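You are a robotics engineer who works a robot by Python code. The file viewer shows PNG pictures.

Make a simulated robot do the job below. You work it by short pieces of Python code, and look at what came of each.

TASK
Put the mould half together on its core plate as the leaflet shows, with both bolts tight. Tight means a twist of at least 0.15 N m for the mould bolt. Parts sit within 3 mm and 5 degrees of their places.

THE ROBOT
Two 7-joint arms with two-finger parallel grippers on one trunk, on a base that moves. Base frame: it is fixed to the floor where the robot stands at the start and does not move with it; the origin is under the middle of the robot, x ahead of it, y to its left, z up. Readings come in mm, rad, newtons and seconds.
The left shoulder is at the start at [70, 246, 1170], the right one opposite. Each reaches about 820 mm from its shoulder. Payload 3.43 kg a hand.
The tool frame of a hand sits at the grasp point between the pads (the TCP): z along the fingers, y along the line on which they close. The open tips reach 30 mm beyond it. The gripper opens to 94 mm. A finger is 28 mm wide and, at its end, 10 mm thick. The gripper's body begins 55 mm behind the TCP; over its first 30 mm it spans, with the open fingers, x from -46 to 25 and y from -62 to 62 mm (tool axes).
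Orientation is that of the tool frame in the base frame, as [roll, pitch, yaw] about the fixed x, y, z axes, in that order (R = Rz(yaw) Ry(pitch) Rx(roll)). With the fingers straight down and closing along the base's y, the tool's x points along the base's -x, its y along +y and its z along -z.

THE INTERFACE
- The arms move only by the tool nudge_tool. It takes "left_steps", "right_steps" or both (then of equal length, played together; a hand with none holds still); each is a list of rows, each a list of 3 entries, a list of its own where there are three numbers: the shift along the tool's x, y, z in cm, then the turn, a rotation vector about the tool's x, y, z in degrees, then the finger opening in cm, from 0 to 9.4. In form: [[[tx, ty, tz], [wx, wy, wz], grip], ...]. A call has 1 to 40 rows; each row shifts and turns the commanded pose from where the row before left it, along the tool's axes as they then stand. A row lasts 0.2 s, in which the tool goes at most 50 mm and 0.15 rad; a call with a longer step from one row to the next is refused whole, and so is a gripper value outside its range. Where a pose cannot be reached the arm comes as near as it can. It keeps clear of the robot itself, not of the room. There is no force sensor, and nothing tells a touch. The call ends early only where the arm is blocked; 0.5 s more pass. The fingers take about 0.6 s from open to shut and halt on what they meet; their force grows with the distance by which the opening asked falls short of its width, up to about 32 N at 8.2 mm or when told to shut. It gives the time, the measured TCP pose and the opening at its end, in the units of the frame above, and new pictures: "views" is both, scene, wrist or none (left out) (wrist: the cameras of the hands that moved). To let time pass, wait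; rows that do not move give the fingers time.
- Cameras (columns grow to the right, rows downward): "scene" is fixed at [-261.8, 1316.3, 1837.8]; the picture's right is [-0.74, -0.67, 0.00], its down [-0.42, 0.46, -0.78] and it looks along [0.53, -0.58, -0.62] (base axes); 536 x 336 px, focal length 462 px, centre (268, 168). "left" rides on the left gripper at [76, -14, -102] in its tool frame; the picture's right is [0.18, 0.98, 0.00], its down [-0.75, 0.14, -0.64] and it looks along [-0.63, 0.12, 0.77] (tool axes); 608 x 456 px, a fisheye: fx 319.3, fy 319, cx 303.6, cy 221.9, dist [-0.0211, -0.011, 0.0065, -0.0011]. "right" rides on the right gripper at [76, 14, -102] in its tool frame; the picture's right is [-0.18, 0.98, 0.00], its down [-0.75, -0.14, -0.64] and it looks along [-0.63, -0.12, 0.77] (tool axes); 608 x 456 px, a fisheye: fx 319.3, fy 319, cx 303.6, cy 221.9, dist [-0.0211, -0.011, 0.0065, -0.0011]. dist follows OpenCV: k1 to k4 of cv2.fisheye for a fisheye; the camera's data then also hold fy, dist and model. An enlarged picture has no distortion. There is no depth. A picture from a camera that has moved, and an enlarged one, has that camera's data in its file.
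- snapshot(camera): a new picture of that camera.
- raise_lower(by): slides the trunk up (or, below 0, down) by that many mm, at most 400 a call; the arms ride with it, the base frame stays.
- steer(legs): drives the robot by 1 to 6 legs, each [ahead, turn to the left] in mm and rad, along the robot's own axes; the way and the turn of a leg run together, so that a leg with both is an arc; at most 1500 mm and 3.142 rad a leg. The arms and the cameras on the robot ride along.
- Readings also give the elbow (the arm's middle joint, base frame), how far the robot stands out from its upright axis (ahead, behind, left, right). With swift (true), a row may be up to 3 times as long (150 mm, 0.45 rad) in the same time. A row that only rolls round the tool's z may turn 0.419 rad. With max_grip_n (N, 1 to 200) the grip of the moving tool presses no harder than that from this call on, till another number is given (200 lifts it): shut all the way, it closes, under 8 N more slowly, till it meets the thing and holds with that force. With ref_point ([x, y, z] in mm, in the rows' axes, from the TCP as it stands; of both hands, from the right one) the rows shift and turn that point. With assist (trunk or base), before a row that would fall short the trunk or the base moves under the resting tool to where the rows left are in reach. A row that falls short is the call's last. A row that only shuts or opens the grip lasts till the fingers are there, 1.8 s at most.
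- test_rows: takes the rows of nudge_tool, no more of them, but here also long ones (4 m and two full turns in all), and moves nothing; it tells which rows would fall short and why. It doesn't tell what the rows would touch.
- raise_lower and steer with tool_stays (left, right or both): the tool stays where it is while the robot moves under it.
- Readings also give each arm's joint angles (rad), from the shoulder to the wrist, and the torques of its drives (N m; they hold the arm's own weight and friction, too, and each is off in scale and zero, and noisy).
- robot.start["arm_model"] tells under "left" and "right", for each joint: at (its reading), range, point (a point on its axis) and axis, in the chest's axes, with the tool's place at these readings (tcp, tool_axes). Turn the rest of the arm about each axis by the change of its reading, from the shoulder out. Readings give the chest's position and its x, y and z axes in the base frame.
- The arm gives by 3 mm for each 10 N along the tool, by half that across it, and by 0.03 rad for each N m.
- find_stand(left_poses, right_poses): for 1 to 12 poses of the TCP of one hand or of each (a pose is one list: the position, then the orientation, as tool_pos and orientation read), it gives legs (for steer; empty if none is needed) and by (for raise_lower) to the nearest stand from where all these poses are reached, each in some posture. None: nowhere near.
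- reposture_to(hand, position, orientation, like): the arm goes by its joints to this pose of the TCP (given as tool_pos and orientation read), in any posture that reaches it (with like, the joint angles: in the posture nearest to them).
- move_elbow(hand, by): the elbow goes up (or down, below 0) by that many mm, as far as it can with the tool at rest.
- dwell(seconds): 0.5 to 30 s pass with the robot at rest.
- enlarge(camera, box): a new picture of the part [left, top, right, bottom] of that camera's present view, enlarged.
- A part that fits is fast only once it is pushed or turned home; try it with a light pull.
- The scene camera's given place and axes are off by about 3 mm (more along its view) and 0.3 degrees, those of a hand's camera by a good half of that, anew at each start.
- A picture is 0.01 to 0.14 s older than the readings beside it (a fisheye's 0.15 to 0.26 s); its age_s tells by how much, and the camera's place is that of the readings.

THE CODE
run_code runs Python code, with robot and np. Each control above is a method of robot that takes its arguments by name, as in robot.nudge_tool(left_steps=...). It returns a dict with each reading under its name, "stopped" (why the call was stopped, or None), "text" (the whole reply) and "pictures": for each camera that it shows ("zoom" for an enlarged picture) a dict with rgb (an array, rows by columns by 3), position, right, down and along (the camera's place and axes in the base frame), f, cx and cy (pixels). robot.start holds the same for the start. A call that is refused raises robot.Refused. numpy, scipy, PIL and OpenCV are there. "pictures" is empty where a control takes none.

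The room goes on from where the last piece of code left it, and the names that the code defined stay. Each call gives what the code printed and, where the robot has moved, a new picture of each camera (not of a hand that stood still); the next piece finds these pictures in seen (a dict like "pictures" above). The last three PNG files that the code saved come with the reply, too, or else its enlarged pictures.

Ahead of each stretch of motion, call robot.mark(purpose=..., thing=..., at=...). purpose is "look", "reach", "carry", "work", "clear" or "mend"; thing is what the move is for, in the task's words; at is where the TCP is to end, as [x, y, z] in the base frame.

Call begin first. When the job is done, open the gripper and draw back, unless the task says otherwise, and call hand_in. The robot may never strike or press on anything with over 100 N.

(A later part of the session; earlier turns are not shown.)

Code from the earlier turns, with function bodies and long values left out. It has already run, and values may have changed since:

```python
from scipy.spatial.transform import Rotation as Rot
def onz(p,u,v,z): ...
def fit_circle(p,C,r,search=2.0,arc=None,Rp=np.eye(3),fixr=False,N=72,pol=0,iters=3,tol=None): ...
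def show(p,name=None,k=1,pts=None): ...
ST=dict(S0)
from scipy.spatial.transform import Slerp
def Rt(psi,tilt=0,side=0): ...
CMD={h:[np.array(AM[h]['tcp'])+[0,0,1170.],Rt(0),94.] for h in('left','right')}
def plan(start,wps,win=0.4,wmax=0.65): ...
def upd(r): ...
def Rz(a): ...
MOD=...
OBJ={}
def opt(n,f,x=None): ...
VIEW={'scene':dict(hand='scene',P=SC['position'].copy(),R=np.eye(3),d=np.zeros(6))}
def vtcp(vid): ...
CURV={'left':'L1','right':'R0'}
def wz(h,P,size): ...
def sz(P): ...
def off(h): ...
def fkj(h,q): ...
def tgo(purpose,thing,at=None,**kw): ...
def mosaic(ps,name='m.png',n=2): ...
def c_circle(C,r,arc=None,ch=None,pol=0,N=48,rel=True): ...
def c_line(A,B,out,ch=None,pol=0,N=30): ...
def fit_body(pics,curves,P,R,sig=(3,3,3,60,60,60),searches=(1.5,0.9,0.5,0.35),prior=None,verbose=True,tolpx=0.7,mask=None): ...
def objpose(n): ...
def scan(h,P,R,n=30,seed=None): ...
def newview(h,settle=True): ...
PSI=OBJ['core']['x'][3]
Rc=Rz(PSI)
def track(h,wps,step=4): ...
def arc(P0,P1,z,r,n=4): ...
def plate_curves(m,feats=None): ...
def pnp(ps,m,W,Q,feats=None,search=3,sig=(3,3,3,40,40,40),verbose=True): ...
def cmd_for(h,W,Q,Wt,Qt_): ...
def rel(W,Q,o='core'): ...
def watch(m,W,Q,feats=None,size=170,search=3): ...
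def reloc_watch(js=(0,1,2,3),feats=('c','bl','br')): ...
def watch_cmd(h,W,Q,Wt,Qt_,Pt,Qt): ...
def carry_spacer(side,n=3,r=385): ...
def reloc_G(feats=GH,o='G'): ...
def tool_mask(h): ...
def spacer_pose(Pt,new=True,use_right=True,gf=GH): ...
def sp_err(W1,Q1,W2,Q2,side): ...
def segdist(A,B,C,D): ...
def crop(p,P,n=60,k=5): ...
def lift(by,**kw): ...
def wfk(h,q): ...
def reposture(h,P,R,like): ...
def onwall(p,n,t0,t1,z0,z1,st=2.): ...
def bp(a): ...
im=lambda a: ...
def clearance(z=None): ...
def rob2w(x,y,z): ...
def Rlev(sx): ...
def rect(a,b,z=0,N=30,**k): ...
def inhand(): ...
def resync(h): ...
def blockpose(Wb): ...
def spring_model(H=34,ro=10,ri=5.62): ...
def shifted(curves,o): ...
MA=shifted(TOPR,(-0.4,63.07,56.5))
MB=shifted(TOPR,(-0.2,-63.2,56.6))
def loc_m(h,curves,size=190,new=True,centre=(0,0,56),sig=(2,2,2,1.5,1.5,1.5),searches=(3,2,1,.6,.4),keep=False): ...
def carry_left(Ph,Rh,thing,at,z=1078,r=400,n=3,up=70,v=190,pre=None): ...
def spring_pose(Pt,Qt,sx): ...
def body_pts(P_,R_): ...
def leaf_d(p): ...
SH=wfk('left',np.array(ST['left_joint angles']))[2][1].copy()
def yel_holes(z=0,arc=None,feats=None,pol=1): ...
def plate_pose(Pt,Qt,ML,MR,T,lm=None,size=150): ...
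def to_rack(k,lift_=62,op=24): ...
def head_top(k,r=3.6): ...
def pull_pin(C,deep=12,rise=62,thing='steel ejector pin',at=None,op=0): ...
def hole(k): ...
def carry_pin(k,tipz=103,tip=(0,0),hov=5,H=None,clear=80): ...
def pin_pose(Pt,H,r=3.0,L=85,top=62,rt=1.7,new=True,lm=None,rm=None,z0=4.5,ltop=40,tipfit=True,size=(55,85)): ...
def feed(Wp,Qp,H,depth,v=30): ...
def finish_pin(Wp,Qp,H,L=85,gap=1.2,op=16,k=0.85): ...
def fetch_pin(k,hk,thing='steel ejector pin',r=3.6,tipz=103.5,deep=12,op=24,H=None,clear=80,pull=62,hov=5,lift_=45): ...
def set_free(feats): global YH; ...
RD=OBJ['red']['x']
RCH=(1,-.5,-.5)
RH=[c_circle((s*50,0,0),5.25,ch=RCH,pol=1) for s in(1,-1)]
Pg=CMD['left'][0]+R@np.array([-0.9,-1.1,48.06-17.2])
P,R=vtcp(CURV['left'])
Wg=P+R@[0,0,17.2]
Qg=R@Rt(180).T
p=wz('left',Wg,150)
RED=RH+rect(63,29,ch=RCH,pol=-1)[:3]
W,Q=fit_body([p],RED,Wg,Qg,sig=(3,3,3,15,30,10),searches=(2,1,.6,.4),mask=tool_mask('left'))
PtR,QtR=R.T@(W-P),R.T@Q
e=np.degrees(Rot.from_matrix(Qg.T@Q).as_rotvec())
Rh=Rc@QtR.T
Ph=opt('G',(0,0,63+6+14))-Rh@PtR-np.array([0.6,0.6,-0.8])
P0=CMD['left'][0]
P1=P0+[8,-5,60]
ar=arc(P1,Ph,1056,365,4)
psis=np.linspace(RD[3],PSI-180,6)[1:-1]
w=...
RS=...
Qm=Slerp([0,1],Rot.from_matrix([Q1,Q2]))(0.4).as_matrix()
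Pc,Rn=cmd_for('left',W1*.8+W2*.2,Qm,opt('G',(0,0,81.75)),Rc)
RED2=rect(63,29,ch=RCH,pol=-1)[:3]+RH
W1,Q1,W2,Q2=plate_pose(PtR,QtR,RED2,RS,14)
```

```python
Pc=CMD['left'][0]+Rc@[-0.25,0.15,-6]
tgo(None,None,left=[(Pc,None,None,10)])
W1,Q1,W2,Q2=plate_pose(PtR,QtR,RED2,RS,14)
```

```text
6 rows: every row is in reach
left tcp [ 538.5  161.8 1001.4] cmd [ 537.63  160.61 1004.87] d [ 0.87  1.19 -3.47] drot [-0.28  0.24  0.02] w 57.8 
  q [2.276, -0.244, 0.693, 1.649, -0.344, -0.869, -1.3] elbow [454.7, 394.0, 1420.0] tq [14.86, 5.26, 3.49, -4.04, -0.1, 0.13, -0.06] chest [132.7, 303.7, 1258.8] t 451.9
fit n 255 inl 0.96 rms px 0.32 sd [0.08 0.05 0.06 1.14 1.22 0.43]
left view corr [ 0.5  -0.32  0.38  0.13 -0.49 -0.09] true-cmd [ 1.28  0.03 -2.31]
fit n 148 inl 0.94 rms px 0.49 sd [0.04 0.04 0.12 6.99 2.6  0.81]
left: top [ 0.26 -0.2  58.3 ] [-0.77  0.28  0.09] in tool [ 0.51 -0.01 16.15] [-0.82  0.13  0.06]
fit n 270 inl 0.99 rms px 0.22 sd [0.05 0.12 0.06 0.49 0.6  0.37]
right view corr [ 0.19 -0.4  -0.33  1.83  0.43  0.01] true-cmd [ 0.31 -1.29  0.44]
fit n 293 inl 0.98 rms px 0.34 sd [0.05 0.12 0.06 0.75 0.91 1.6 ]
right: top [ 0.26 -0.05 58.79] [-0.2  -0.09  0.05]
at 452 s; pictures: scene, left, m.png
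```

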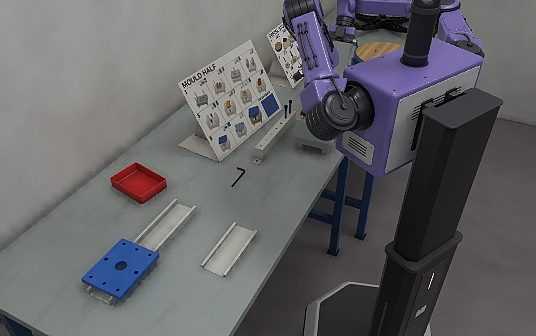

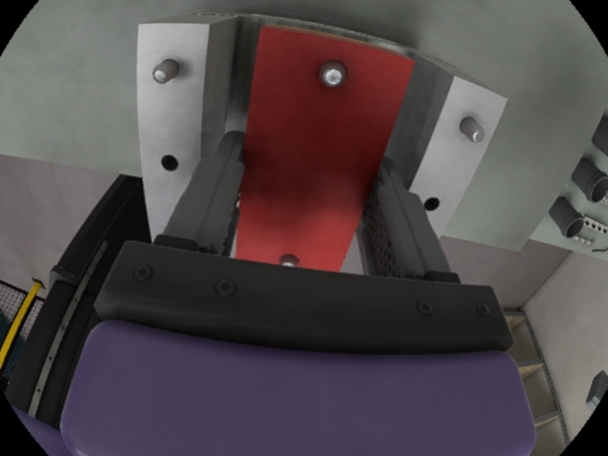

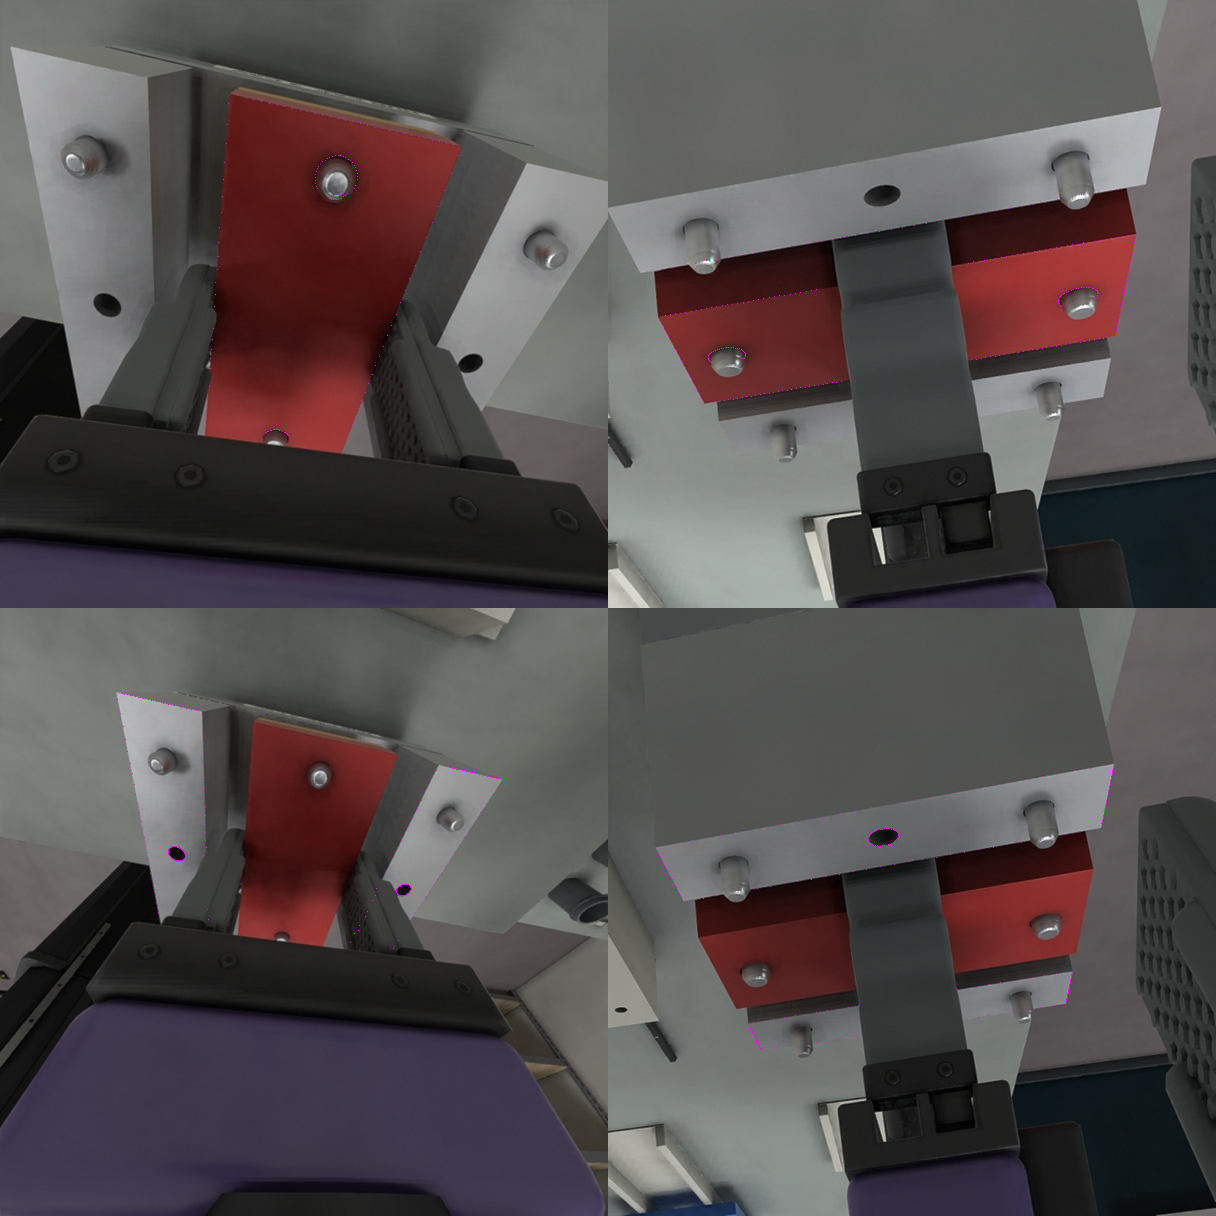

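```python
Pc=CMD['left'][0]+Rc@[-0.1,0.1,-3.6]
tgo(None,None,left=[(Pc,None,None,10),(None,None,None,20,0.3),(None,None,65,50,0.4),(None,None,None,20,0.2)])
P,R=vtcp(CURV['left'])
W1,Q1,W2,Q2=plate_pose(np.array([0.5,0,16.2]),QtR,rect(63,29,ch=RCH,pol=-1)[:3],RS[:2]+RS[3:7],14)
BD=OBJ['blue']['x']; print(BD,MOD['blue'])
Pb=BD[:3]+Rz(BD[3])@[-36,0,17]
for psi in(BD[3]-90,BD[3]+90):
    for q,e in scan('left',Pb,Rt(psi),n=6,seed=[2.6,1.0,-0.6,1.2,-0.3,-1.0,-1]): print(round(psi),q.round(2),e.round())
```

```text
9 rows: every row is in reach
left tcp [538.6 160.2 999.6] cmd [ 537.5   160.67 1001.27] d [ 1.1  -0.47 -1.67] drot [-0.21  0.26  0.03] w 65.3 
  q [2.269, -0.25, 0.689, 1.642, -0.346, -0.867, -1.3] elbow [456.7, 390.8, 1418.9] tq [14.15, 4.97, 3.38, -3.57, -0.02, 0.05, -0.1] chest [132.7, 303.6, 1258.8] t 454.9
fit n 233 inl 0.95 rms px 0.33 sd [0.08 0.05 0.07 1.16 1.24 0.44]
left view corr [ 0.39 -0.32 -0.7  -0.04 -0.64 -0.27] true-cmd [ 1.37 -0.65 -1.79]
fit n 84 inl 1.0 rms px 0.15 sd [ 0.06  0.08  0.29 15.64  6.92  0.99]
left: top [ 0.03 -0.23 54.15] [-0.27 -0.14  0.09] in tool [ 0.51 -0.52 17.22] [-0.43 -0.29  0.07]
fit n 278 inl 0.99 rms px 0.27 sd [0.05 0.12 0.06 0.48 0.61 0.38]
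right view corr [-0.21  0.1   0.08 -0.03 -0.17 -0.05] true-cmd [ 0.1  -1.19  0.52]
fit n 180 inl 1.0 rms px 0.08 sd [0.06 0.13 0.07 0.77 0.98 1.64]
right: top [ 0.06  0.09 54.57] [ 0.01 -0.    0.04]
[551.69 992.72 893.1   15.39] {'c': (array([0., 0., 0.]), 15.9), 'bl': (array([ 0., 63.,  0.]), 4.3), 'br': (array([  0., -63.,   0.]), 4.3), 'pf': (array([50.,  0.,  0.]), 5.5), 'pn': (array([-50.,   0.,   0.]), 5.5), 'g0': (array([44., 63.,  0.]), 4.3), 'g1': (array([ 44., -63.,   0.]), 4.3), 'g2': (array([-44., -63.,   0.]), 4.3), 'g3': (array([-44.,  63.,   0.]), 4.3)}
-75 [ 2.97  1.27 -0.97  1.19 -0.34 -0.92 -1.8 ] [ 340.  799. 1318.]
-75 [ 2.97  1.27 -0.97  1.19 -0.34 -0.92 -1.8 ] [ 340.  799. 1318.]
-75 [ 2.97  1.27 -0.97  1.19 -0.34 -0.92 -1.8 ] [ 340.  799. 1318.]
-75 [ 2.97  1.27 -0.97  1.19 -0.34 -0.92 -1.8 ] [ 340.  799. 1318.]
-75 [ 2.77  1.23 -0.89  1.19 -0.18 -0.88 -1.9 ] [ 357.  792. 1325.]
105 [ 1.89  0.84 -0.91  1.19  1.18 -1.03  0.63] [ 472.  716. 1298.]
105 [ 2.1   0.95 -0.84  1.19  0.8  -0.91  0.74] [ 443.  740. 1319.]
105 [ 2.18  0.99 -0.82  1.19  0.64 -0.88  0.8 ] [ 431.  749. 1324.]
105 [ 2.23  1.02 -0.82  1.19  0.56 -0.87  0.84] [ 424.  754. 1327.]
105 [ 2.59  1.17 -0.84  1.19  0.02 -0.85  1.13] [ 376.  782. 1329.]
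at 455 s; pictures: scene, left, m.png
```

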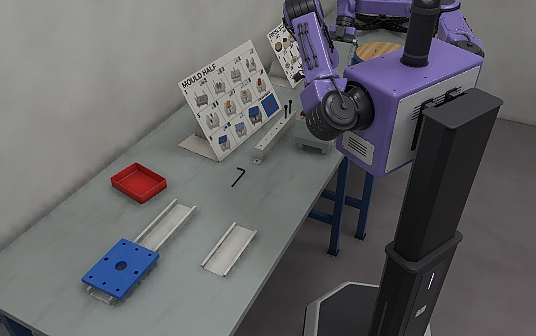

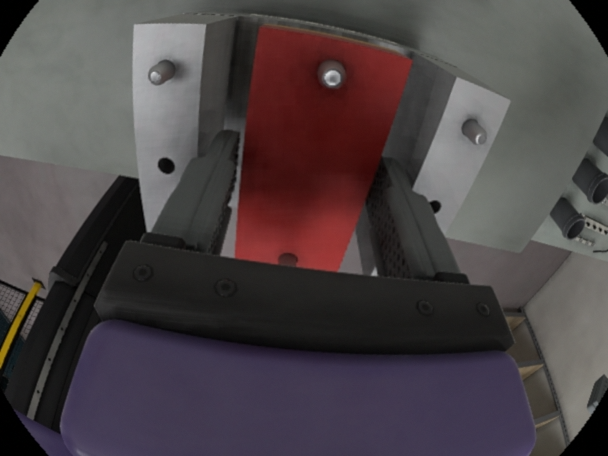

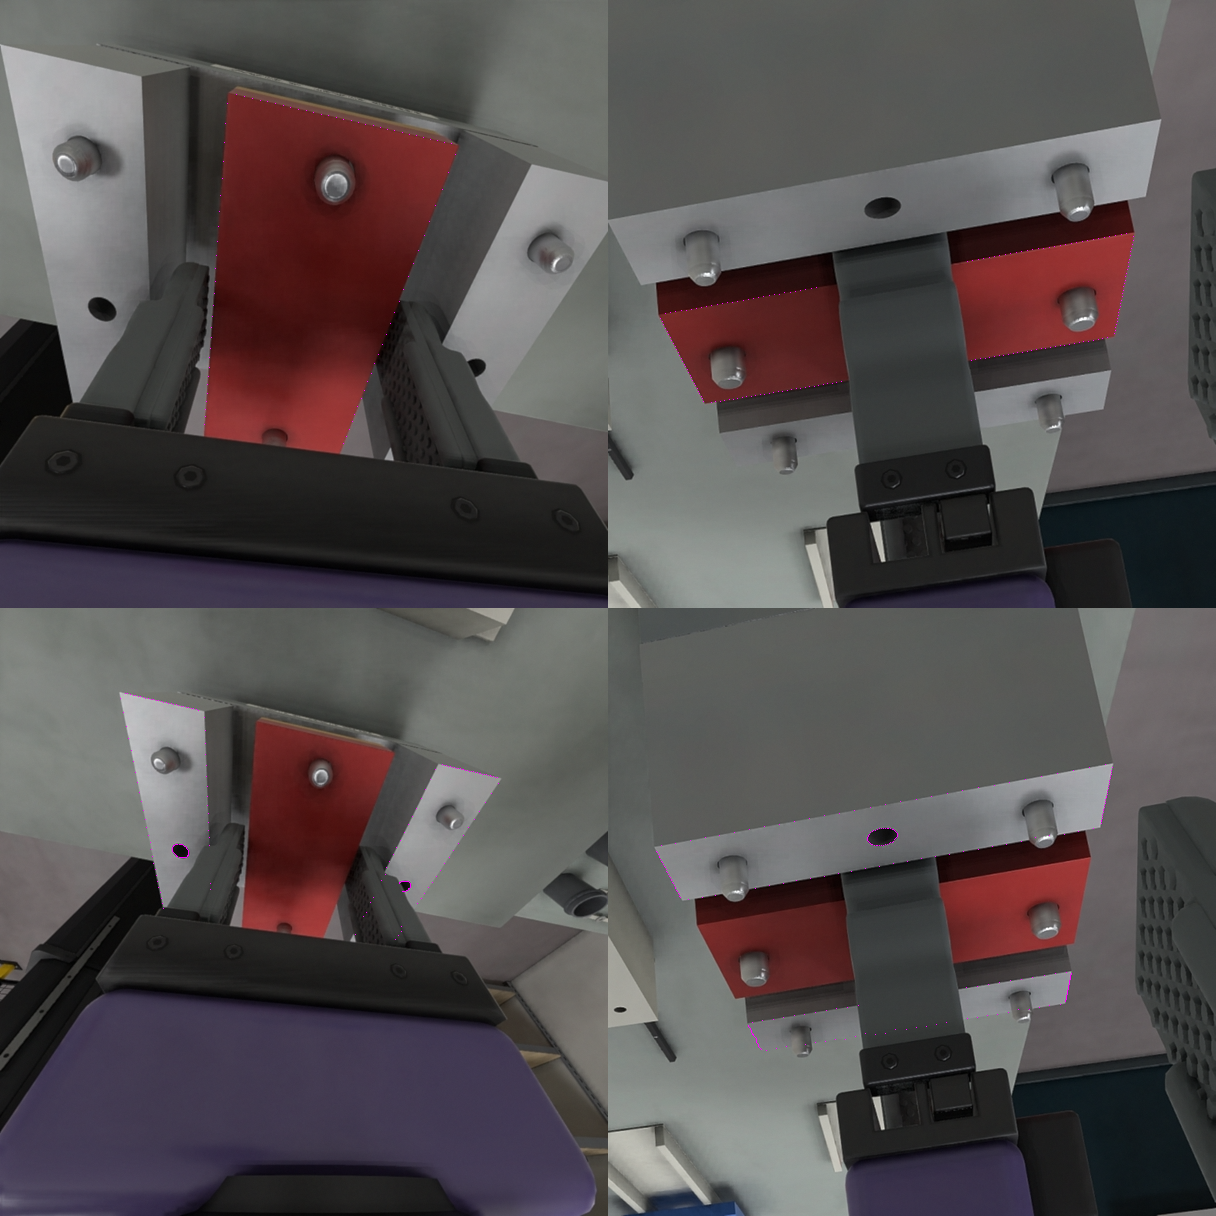

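```python
Rb=Rt(BD[3]-90); P0=CMD['left'][0]; P1=P0+[0,0,52]
ar=arc(P1,Pb,1050,400,4); psis=np.linspace(PSI-180,BD[3]-90,6)[1:-1]
w=[(P1,None,None,110)]+[(a,Rt(ps_),62,220) for a,ps_ in zip(ar,psis)]+[(Pb+[5,-15,90],Rb,None,210),(Pb+[0,0,28],None,None,100)]
tgo('reach','blue plate',at=Pb,left=w,win=0.5)
BCH=(-1,0,1)
def blue_holes(feats=None,z=0): return [c_circle(np.r_[c[:2],z],r,ch=BCH,pol=1,N=36 if r<10 else 72) for f,(c,r) in MOD['blue'].items() if feats is None or f in feats]
BLU=blue_holes()+rect(63,78,ch=BCH,pol=-1)[2:]
newview('left'); Wb,Qb=objpose('blue'); p=wz('left',Wb+Qb@[-10,10,0],210)
Wb,Qb=fit_body([p],BLU,Wb,Qb,sig=(3,3,3,3,3,10),searches=(3,2,1,.6,.4),mask=tool_mask('left')); P,R=vtcp(CURV['left']); print(Wb,Rot.from_matrix(Qb).as_euler('xyz',degrees=True),'in tool',R.T@(Wb-P),np.degrees(Rot.from_matrix(R@Rb.T).as_rotvec()),off('left'))
s_=sz(Wb); mosaic([p,show(s_,pts=[Wb+Qb@[sx*63,78,-z] for z in(0,14) for sx in(1,-1)])])
```

```text
28 rows: every row is in reach
left tcp [515.7 985.2 935.7] cmd [516.98 983.17 938.1 ] d [-1.28  2.03 -2.4 ] drot [-0.31  0.25  0.21] w 62.9 
  q [2.578, 1.075, -0.906, 1.23, 0.175, -0.887, -2.082] elbow [388.0, 772.3, 1348.4] tq [5.34, -13.51, 0.91, -4.6, -0.09, 0.13, -0.12] chest [133.3, 302.6, 1258.4] t 461.4
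fit n 358 inl 0.99 rms px 0.29 sd [0.05 0.04 0.09 1.32 1.67 0.69]
[551.36 992.62 893.44] [-0.05 -0.08 15.27] in tool [-1.1  36.79 42.19] [-0.23  0.2   0.05] [-1.23  0.9  -2.32]
at 462 s; pictures: scene, left, m.png
```

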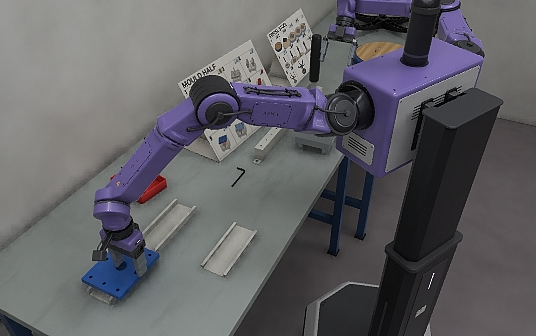

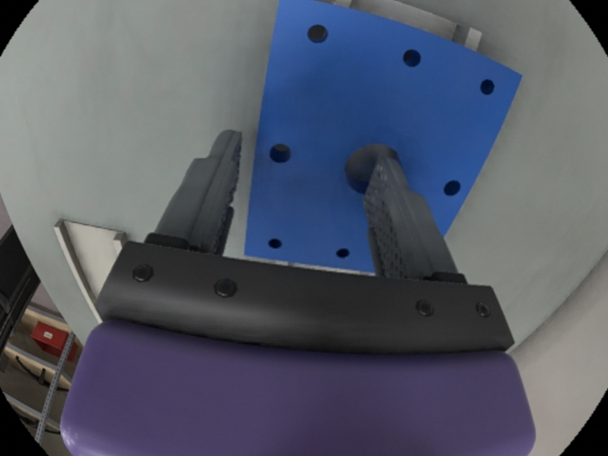

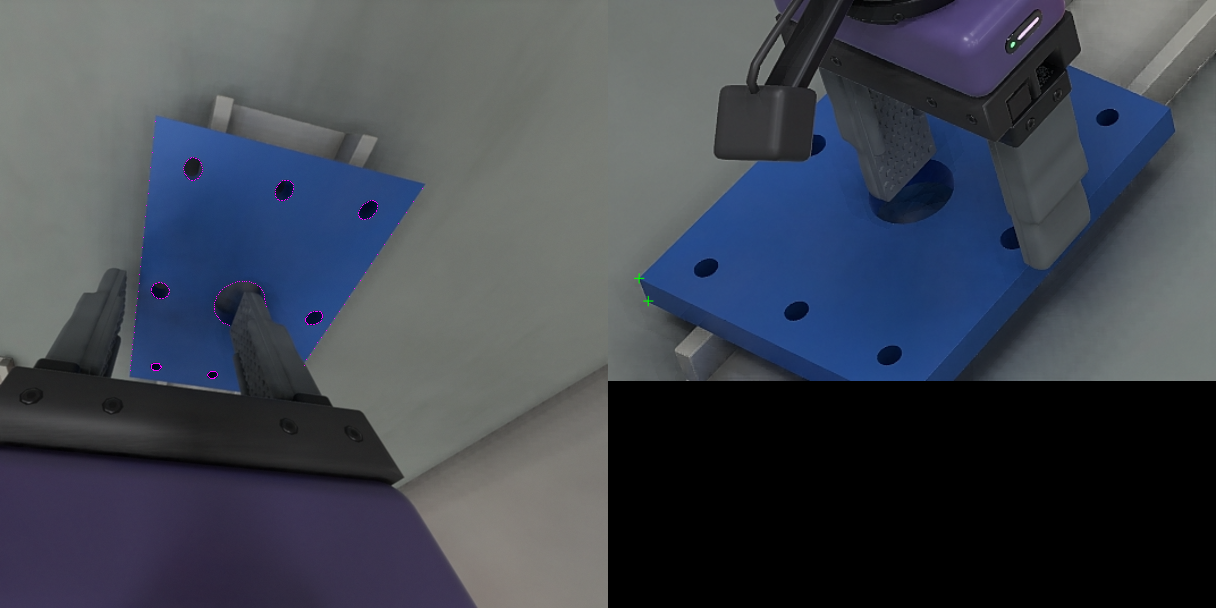

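```python
def blue_in_tool(Wg,Qg,sig=(3,3,3,3,3,10)):
    newview('left'); p=wz('left',Wg+Qg@[-10,10,0],200)
    W,Q=fit_body([p],BLU,Wg,Qg,sig=sig,searches=(2,1,.6,.4),mask=tool_mask('left')); P,R=vtcp(CURV['left'])
    print('in tool',R.T@(W-P),'rot',np.degrees(Rot.from_matrix((R@Rt(-90).T).T@Q).as_rotvec()),'off',off('left')); return W,Q,P,R,p
dR=(Qb@Rt(-90))@R.T
Pc=CMD['left'][0]+R@np.array([-1.1,0.8,9.5])
tgo(None,None,left=[(Pc,dR@CMD['left'][1],None,25)])
Wb,Qb,P,R,p=blue_in_tool(Wb,Qb); p2=wz('left',Wb,60); mosaic([p,p2])
```

```text
4 rows: every row is in reach
left tcp [517.4 983.4 925.9] cmd [518.01 982.28 928.6 ] d [-0.61  1.12 -2.7 ] drot [-0.13  0.22  0.31] w 62.9 
  q [2.562, 1.091, -0.887, 1.234, 0.159, -0.853, -2.087] elbow [387.4, 771.9, 1344.2] tq [5.26, -13.25, 0.99, -4.53, -0.06, 0.13, -0.08] chest [133.4, 302.4, 1258.4] t 463.0
fit n 330 inl 0.99 rms px 0.3 sd [0.06 0.05 0.12 1.71 1.96 0.94]
in tool [-0.06 36.57 32.72] rot [-0.34  0.16 -0.2 ] off [-0.42  0.25 -2.56]
at 464 s; pictures: scene, left, m.png
```

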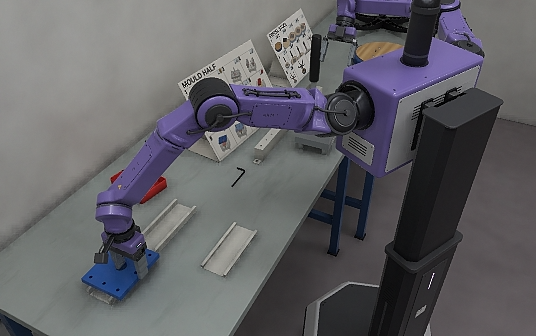

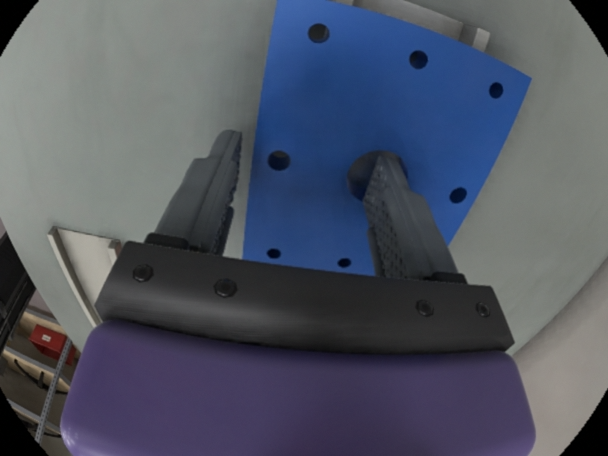

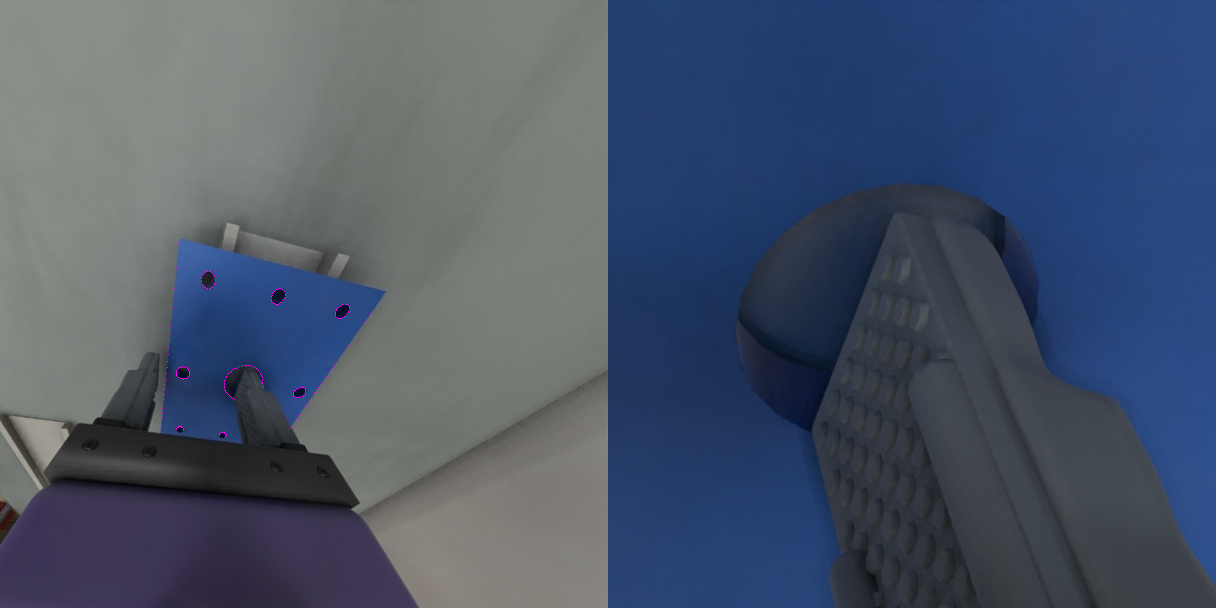

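```python
Pc=CMD['left'][0]+R@np.array([0,0.4,16.4])
tgo(None,None,left=[(Pc,None,None,16)])
Wb,Qb,P,R,p=blue_in_tool(Wb,Qb); p2=wz('left',Wb,60); mosaic([p,p2])
```

```text
8 rows: every row is in reach
left tcp [516.8 983.  908.4] cmd [518.42 982.43 912.2 ] d [-1.62  0.57 -3.8 ] drot [-0.07  0.23  0.31] w 62.9 
  q [2.508, 1.134, -0.826, 1.197, 0.129, -0.84, -2.077] elbow [388.6, 776.1, 1327.9] tq [5.32, -12.88, 1.04, -4.46, -0.06, 0.15, -0.1] chest [133.4, 302.5, 1258.4] t 465.3
fit n 279 inl 1.0 rms px 0.24 sd [0.09 0.07 0.16 2.22 2.12 1.3 ]
in tool [-0.47 35.79 16.19] rot [-0.31  0.07 -0.18] off [-1.38  1.23 -3.84]
at 466 s; pictures: scene, left, m.png
```

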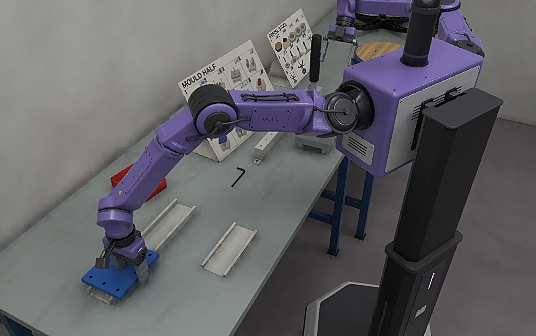

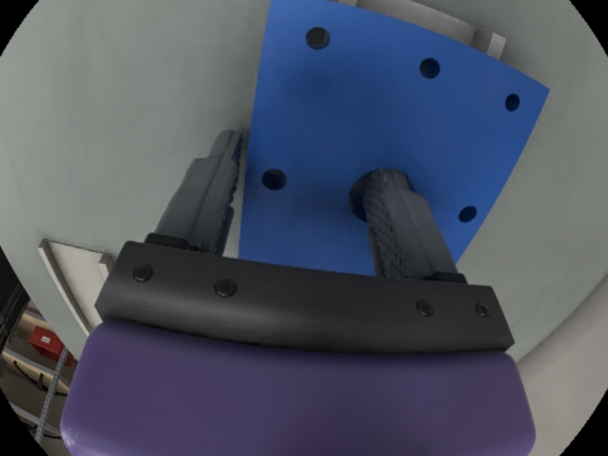

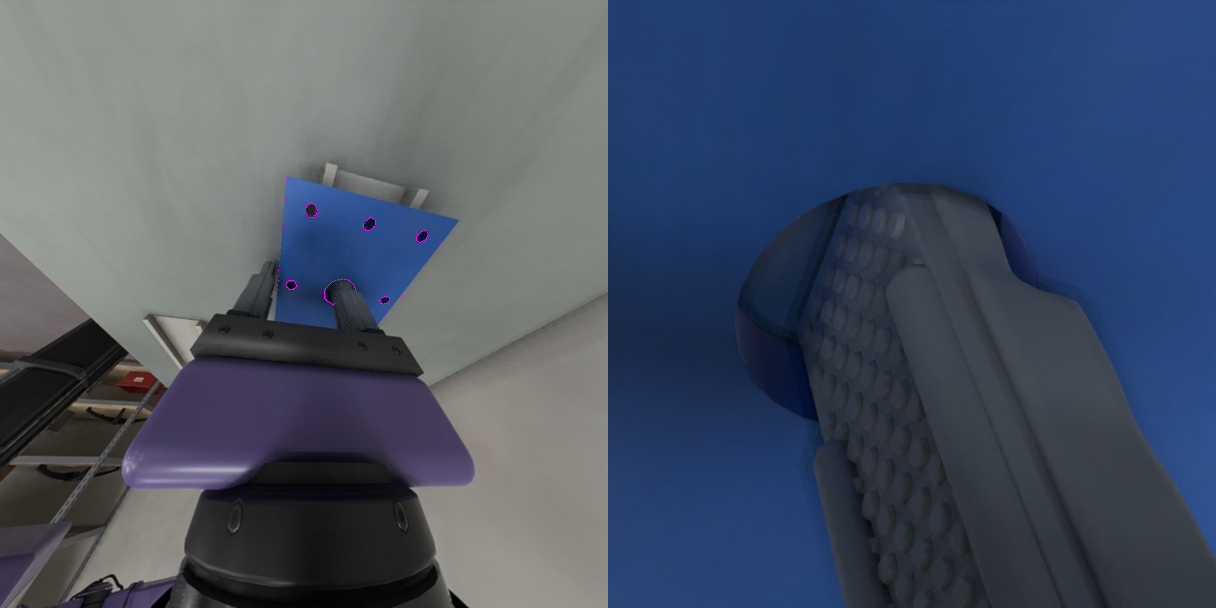

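```python
Pg=CMD['left'][0]
tgo(None,None,left=[(None,None,36,50,0.7),(None,None,None,50,0.5)])
robot.mark(purpose='carry',thing='blue plate',at=[float(x) for x in opt('G',(-36,0,87))])
tgo(None,None,left=[(Pg+[0,0,6],None,None,15),(Pg+[0,0,22],None,None,35)],win=0.5)
def blue_held(Pt,Qt):
    newview('left'); P,R=vtcp(CURV['left']); Wg,Qg=P+R@Pt,R@Qt
    ps=[wz('left',Wg+Qg@[0,58,0],120),wz('left',Wg+Qg@[0,0,0],130)]
    W,Q=fit_body(ps,BLU,Wg,Qg,sig=(3,3,3,30,30,20),searches=(3,2,1,.6,.4),mask=tool_mask('left'))
    print('in tool',R.T@(W-P),'rot',np.degrees(Rot.from_matrix((R@Rt(-90).T).T@Q).as_rotvec()),'world',Rot.from_matrix(Q).as_euler('xyz',degrees=True),'off',off('left')); return W,Q,R.T@(W-P),R.T@Q,ps
W,Q,PtB,QtB,ps=blue_held(np.array([0,36,16.5]),Rt(-90).T); mosaic(ps+[sz(W)])
```

```text
8 rows: every row is in reach
left tcp [517.6 983.5 908.2] cmd [518.42 982.43 912.2 ] d [-0.82  1.07 -4.  ] drot [-0.16  0.34  0.31] w 46.8 
  q [2.505, 1.136, -0.822, 1.194, 0.127, -0.843, -2.075] elbow [388.6, 776.1, 1327.9] tq [5.82, -14.56, 1.69, -4.68, 0.0, 0.22, -0.01] chest [133.4, 302.7, 1258.4] t 468.5
7 rows: every row is in reach
left tcp [515.4 984.  931.7] cmd [518.42 982.43 934.2 ] d [-3.02  1.57 -2.5 ] drot [-0.21  0.08  0.42] w 46.8 
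  q [2.587, 1.077, -0.911, 1.246, 0.168, -0.859, -2.093] elbow [384.0, 769.6, 1351.2] tq [6.89, -16.86, 0.91, -6.03, 0.16, 0.2, -0.05] chest [133.0, 303.4, 1260.5] t 470.2
fit n 519 inl 0.96 rms px 0.37 sd [0.03 0.02 0.06 0.89 0.8  0.36]
in tool [-0.37 39.51 15.63] rot [-0.07 -0.09 -0.03] world [-0.1  -0.27 15.52] off [-2.4   1.65 -2.78]
at 471 s; pictures: scene, left, m.png
```

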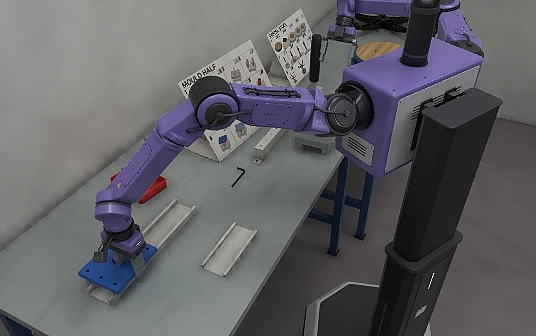

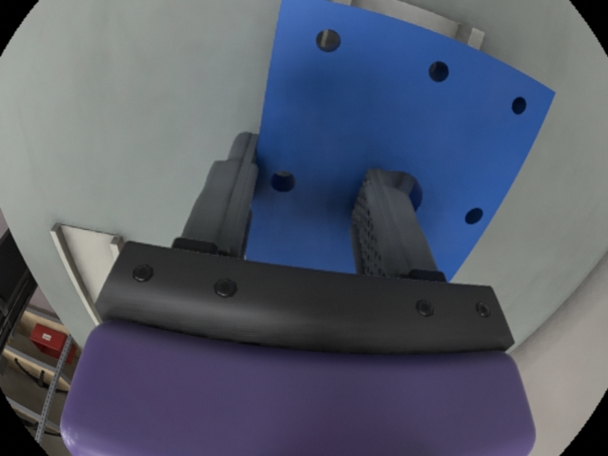

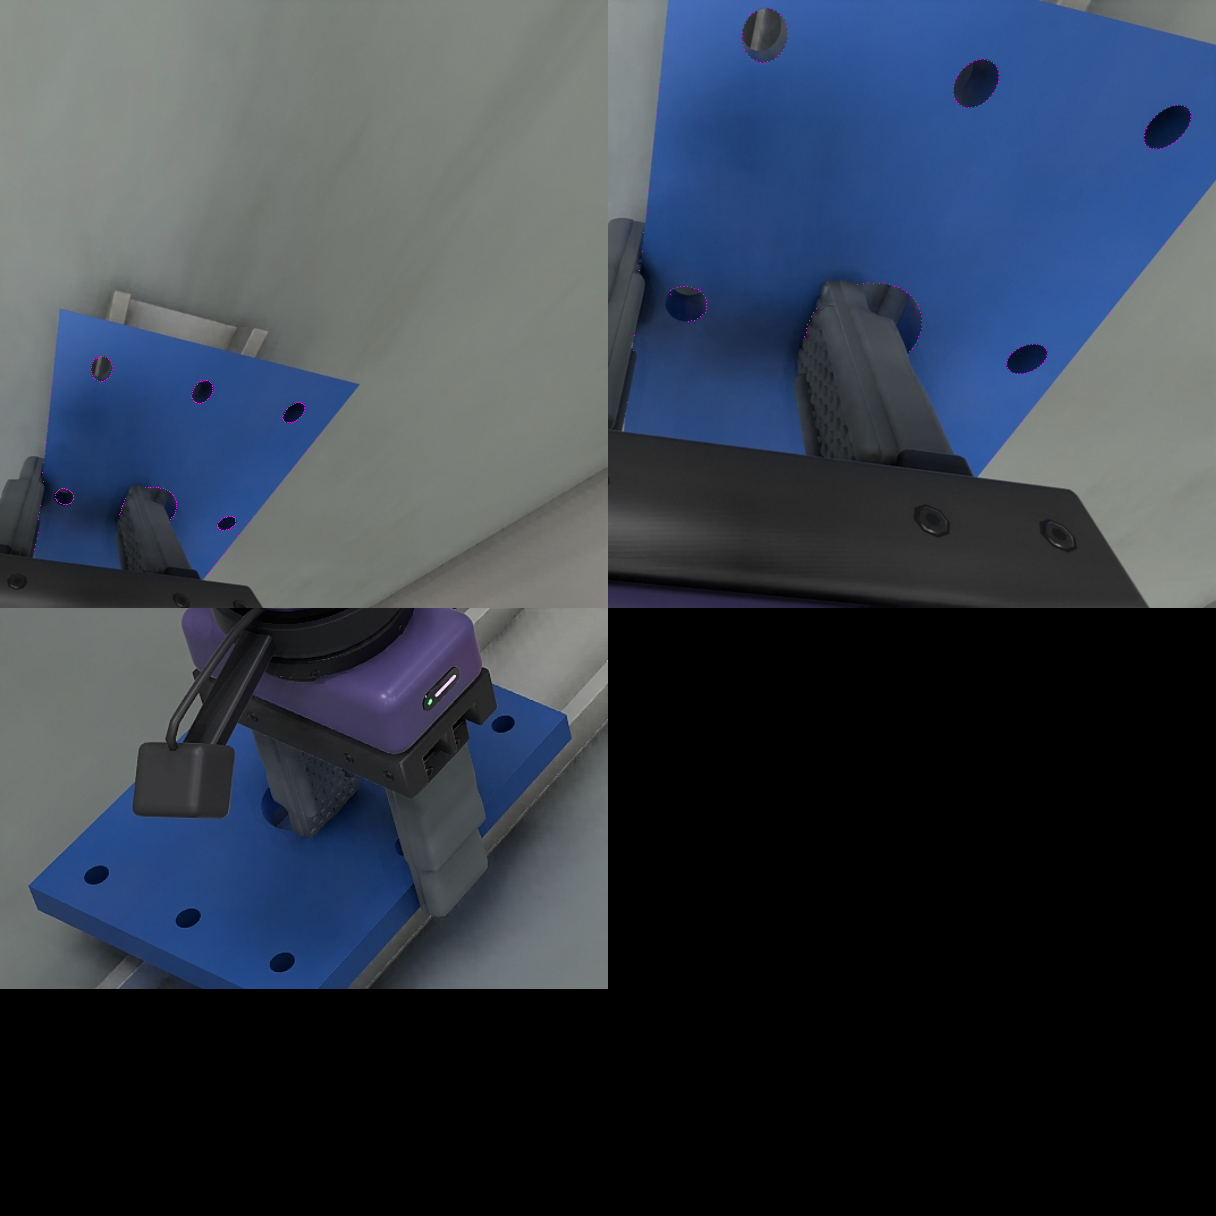

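```python
a=loc_m('right',MA+MB,size=190,keep=True)
Rh=Rc@QtB.T; Ph=opt('G',(0,0,67.3+6+14))-Rh@PtB-np.array([0.5,0.6,-2])
P0=CMD['left'][0]; P1=P0+[12,-40,50]; ar=arc(P1,Ph,1050,350,5); rs=[450,380,350,355,380]; zs=[1000,1020,1040,1052,1055]
ar=[np.r_[SH[:2]+(a_[:2]-SH[:2])*r_/350,z_] for a_,r_,z_ in zip(ar,rs,zs)]
w=[(P0+[0,0,25],None,None,70),(P1,None,None,120)]+[(a_,Rh,None,160) for a_ in ar]+[(Ph+[0,5,20],Rh,None,130),(Ph+[0,0,6],None,None,50),(Ph,None,None,20)]
ps_=plan(CMD['left'],w,0.6); ld=[]
for P_,R_,g in ps_:
    pts=[P_+R_@(PtB+QtB@np.array([x,y,-14])) for x in(-63,0,63) for y in(-78,0,78)]; ld.append(round(min(leaf_d(p) for p in pts)))
    c=[c for c in [Rc.T@(p-opt('G',(0,0,0))) for p in pts] if abs(c[0])<160 and abs(c[1])<90]
    if c: print(round(min(k[2] for k in c)),end=' ')
print(min(ld),len(ps_))
tgo(None,None,left=w,win=0.6)
W,Q,PtB,QtB,ps=blue_held(PtB,QtB); print('by readings',*rel(W,Q,'G'))
P_,R_=vtcp(CURV['right']); vid=newview('right'); VIEW[vid]['P'],VIEW[vid]['R']=P_,R_
pr=wz('right',opt('G',(0,-30,60)),190); mosaic([ps[1],pr])
```

```text
fit n 336 inl 0.99 rms px 0.13 sd [0.05 0.11 0.06 0.37 0.58 0.31]
right view corr [ 0.69  1.52  0.18 -1.27  0.39  0.04] true-cmd [0.79 0.33 0.7 ]
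96 96 97 97 96 96 96 94 89 83 78 76 75 65 37
37 rows: every row is in reach
left tcp [ 501.5  149.2 1032.7] cmd [ 501.04  148.24 1033.11] d [ 0.46  0.96 -0.41] drot [-0.23  0.11  0.05] w 46.8 
  q [2.356, -0.234, 0.798, 1.716, -0.339, -0.916, 0.379] elbow [441.0, 400.5, 1437.7] tq [15.8, 7.82, 4.18, -4.93, -0.22, 0.02, -0.13] chest [134.3, 301.0, 1258.9] t 479.0
fit n 528 inl 0.97 rms px 0.33 sd [0.02 0.02 0.05 0.85 0.72 0.35]
in tool [-0.4  39.5  15.57] rot [-0.1   0.01 -0.04] world [-0.16  0.26 18.23] off [ 0.78  0.86 -0.38]
by readings [ 0.29  0.07 88.87] [-0.16  0.26 -0.03]
at 479 s; pictures: scene, left, m.png
```

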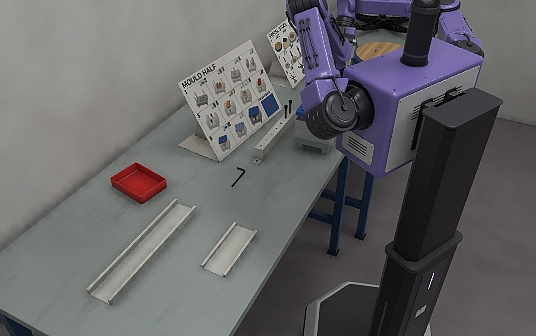

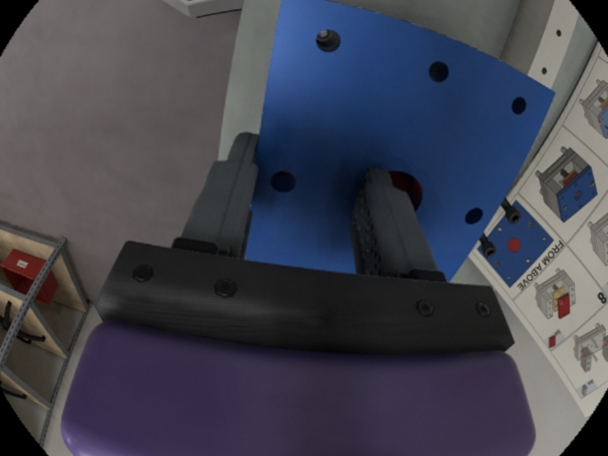

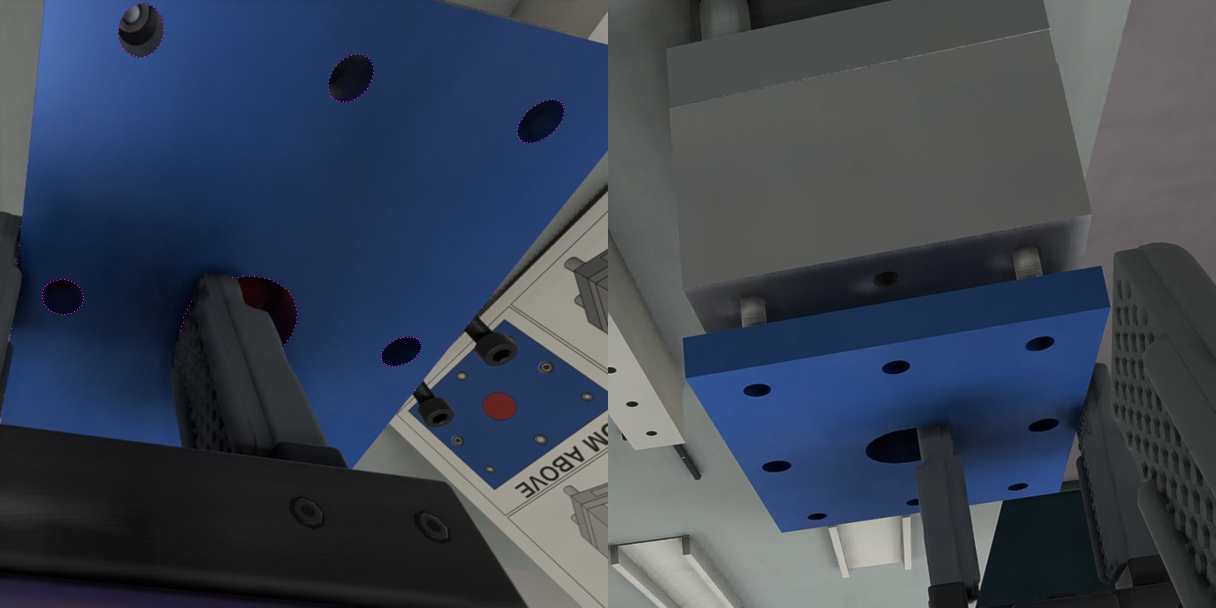

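```python
SIDE=[c_line((-61,-78.2,56.6),(61,-78.2,56.6),(0,0,1),N=50),c_line((62.8,-78.2,0),(62.8,-78.2,54),(1,0,0)),c_line((-63.2,-78.2,0),(-63.2,-78.2,54),(-1,0,0)),c_circle((-0.2,-63.2,56.6),4.3,pol=1),c_line((62.8,-76,56.6),(62.8,-62,56.6),(1,0,0),N=10),c_line((-63.2,-76,56.6),(-63.2,-62,56.6),(-1,0,0),N=10)]
a['ov']=[]; W_,Q_=fit_body([a],SIDE,opt('G',(0,0,0)),Rc,sig=(2,2,2,.5,.5,.5),searches=(1,.6,.4)); print('side model check',*rel(W_,Q_,'G'))
BS=blue_holes(['br','g1','g2','pf','pn','g0','g3'])+[c_line((-61,-78,0),(61,-78,0),(0,0,1),N=50),c_line((-61,-78,-14),(61,-78,-14),(0,0,-1),ch=BCH,pol=-1,N=50),c_line((63,-76,0),(63,76,0),(1,0,0),ch=BCH,pol=-1,N=50),c_line((-63,-76,0),(-63,-25,0),(-1,0,0),ch=BCH,pol=-1)]+[c_line((s*63,-78,-13),(s*63,-78,-1),(s,0,0),ch=BCH,pol=-1,N=10) for s in(1,-1)]
def blue_right(W,Q):
    b=loc_m('right',SIDE,size=170,keep=True,centre=(0,-70,45),sig=(2,2,2,1,1,1))
    pr=wz('right',W+Q@[0,-30,-5],170); W2,Q2=fit_body([pr],BS,W,Q,sig=(2,2,2,3,3,5),searches=(3,2,1,.6,.4)); print('right: top',*rel(W2,Q2,'G')); return W2,Q2,b,pr
W2,Q2,b,pr=blue_right(W,Q)
def tip_through(W,Q,dz):
    C=W+Q@[-44,63,-dz]; pt=wz('left',C,22); q=fit_circle(pt,C,2.1,search=1.6); print('tip in plate frame',Q.T@(q['C']-W)-[-44,63,0],q['r'],q['n']); return pt,q
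pt,q=tip_through(W,Q,rel(W2,Q2,'G')[0][2]-67.3)
mosaic([b,pr,pt])
```

```text
fit n 173 inl 1.0 rms px 0.08 sd [0.05 0.09 0.08 0.48 0.43 0.47]
side model check [ 0.    0.06 -0.05] [ 0. -0.  0.]
fit n 178 inl 0.98 rms px 0.38 sd [0.08 0.11 0.11 0.93 0.75 0.9 ]
right view corr [-0.13 -1.49 -0.61  0.7   0.18  0.08] true-cmd [ 0.66 -1.16  0.09]
fit n 452 inl 1.0 rms px 0.14 sd [0.03 0.08 0.04 0.34 0.39 0.41]
right: top [ 0.79 -0.8  88.11] [-0.16  0.25  0.01]
tip in plate frame [ -0.43  -0.36 -20.81] 2.3812708974144017 0.5555555555555556
at 479 s; pictures: m.png
```

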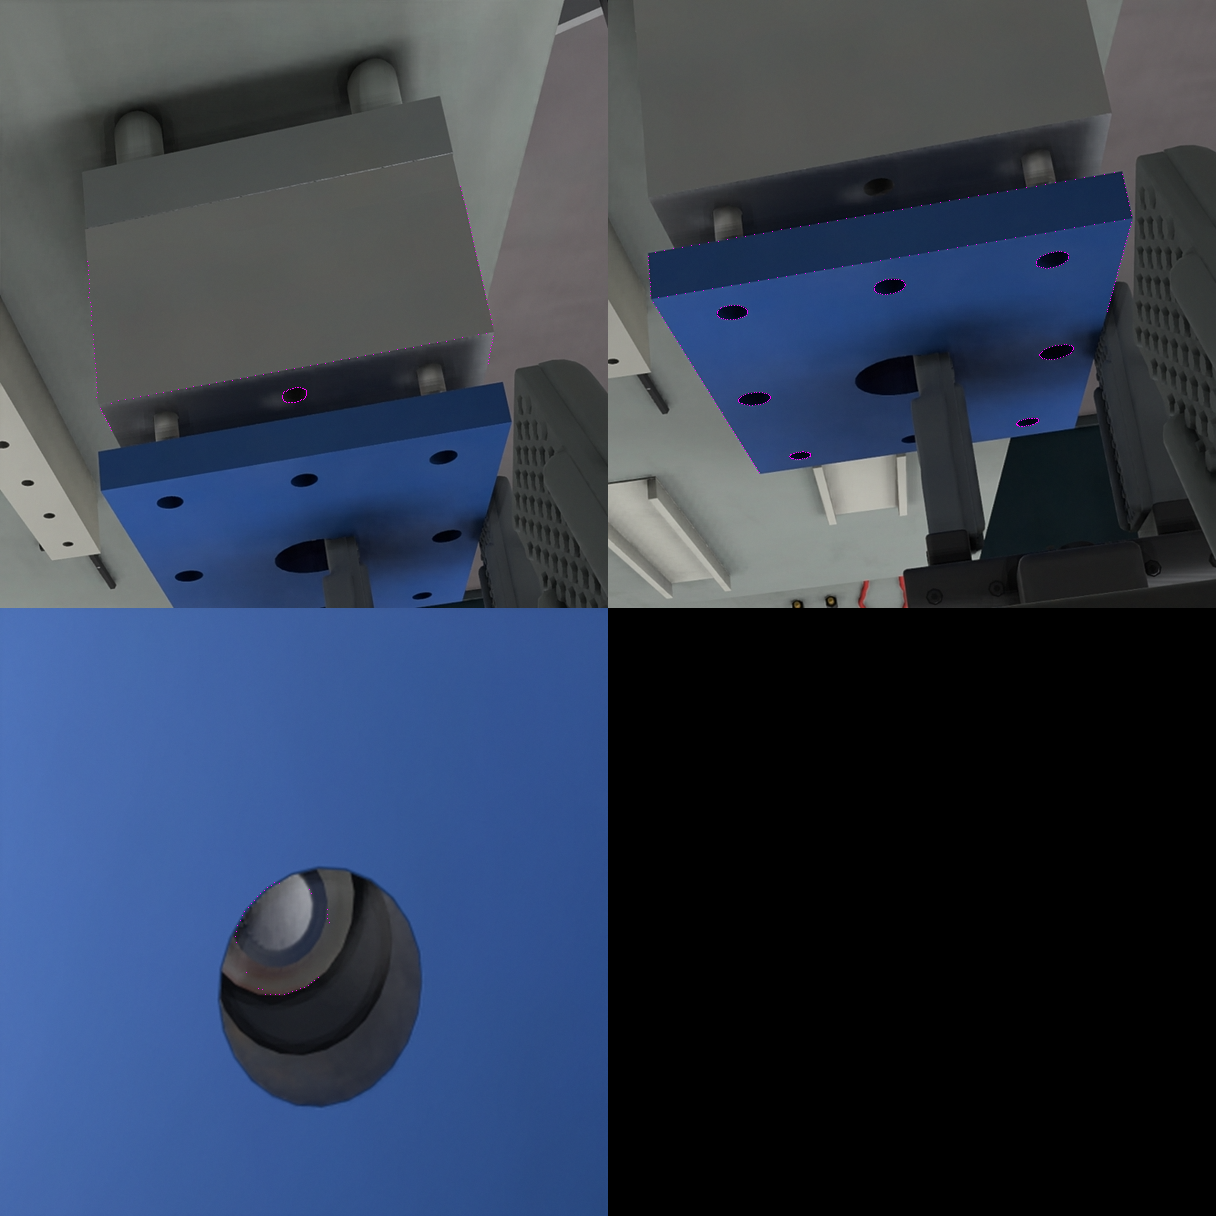

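```python
dz=rel(W2,Q2,'G')[0][2]-67.3+0.15
C=onz(pt,281,303,(W+Q@[-44,63,-dz])[2]); print('tip in plate frame',Q.T@(C-W)-[-44,63,0])
print('right cam predicts',Q2.T@(opt('core',(-44,63,81.5))-W2)-[-44,63,0], 'core-G',rel(opt('core',(0,0,0)),Rc,'G')[0],OBJ['core']['x'],OBJ['G']['x'])
```

```text
tip in plate frame [ -0.85   0.79 -20.96]
right cam predicts [ -0.68   0.87 -20.77] core-G [  0.     0.   -14.15] [539.14 160.9  913.97  18.26] [539.14 160.9  928.12  18.26]
at 479 s; pictures: none, as the robot has not moved
```

```python
Pc,Rn=watch_cmd('left',W2,Q2,opt('G',(-0.15,0,88.1)),Rc,PtB,QtB)
print(Rc.T@(Pc-CMD['left'][0]))
tgo(None,None,left=[(Pc-[0,0,2],Rn,None,8),(Pc-[0,0,12],None,None,10)])
upd(robot.dwell(seconds=0.5)); ST['_moved']=False
SIDE2=SIDE[:3]
def blue_right(W,Q,side=SIDE2):
    b=loc_m('right',side,size=170,keep=True,centre=(0,-70,45),sig=(2,2,2,.7,.7,.7),searches=(2,1,.6,.4))
    pr=wz('right',W+Q@[0,-30,-5],170); W2,Q2=fit_body([pr],BS,W,Q,sig=(2,2,2,5,5,5),searches=(3,2,1,.6,.4)); print('right: top',*rel(W2,Q2,'G')); return W2,Q2,b,pr
W2,Q2,b,pr=blue_right(opt('G',(0,0,76.1)),Rc)
W,Q,PtB,QtB,ps=blue_held(PtB,QtB); mosaic([b,pr,ps[1]])
```

```text
[-1.01  0.76 -0.18]
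9 rows: every row is in reach
left tcp [ 502.3  149.2 1019.9] cmd [ 499.85  148.65 1020.93] d [ 2.45  0.55 -1.03] drot [ 0.33 -0.3  -0.05] w 46.8 
  q [2.344, -0.264, 0.784, 1.712, -0.349, -0.895, 0.386] elbow [440.4, 391.2, 1436.8] tq [13.97, 6.47, 4.97, -4.48, 0.16, 0.29, -0.12] chest [134.8, 301.2, 1258.9] t 481.5
fit n 109 inl 1.0 rms px 0.2 sd [0.07 0.12 0.11 0.68 0.59 0.65]
right view corr [ 0.41  0.21 -0.26 -0.02  0.09 -0.01] true-cmd [ 1.07 -0.95 -0.17]
fit n 452 inl 1.0 rms px 0.14 sd [0.03 0.08 0.04 0.35 0.41 0.42]
right: top [-0.73  0.11 76.25] [ 0.24 -0.32 -0.01]
fit n 529 inl 0.97 rms px 0.34 sd [0.03 0.02 0.05 0.86 0.74 0.36]
in tool [-0.4  39.51 15.56] rot [-0.1   0.02 -0.04] world [ 0.24 -0.26 18.3 ] off [ 1.94  0.12 -1.2 ]
at 482 s; pictures: scene, left, m.png
```

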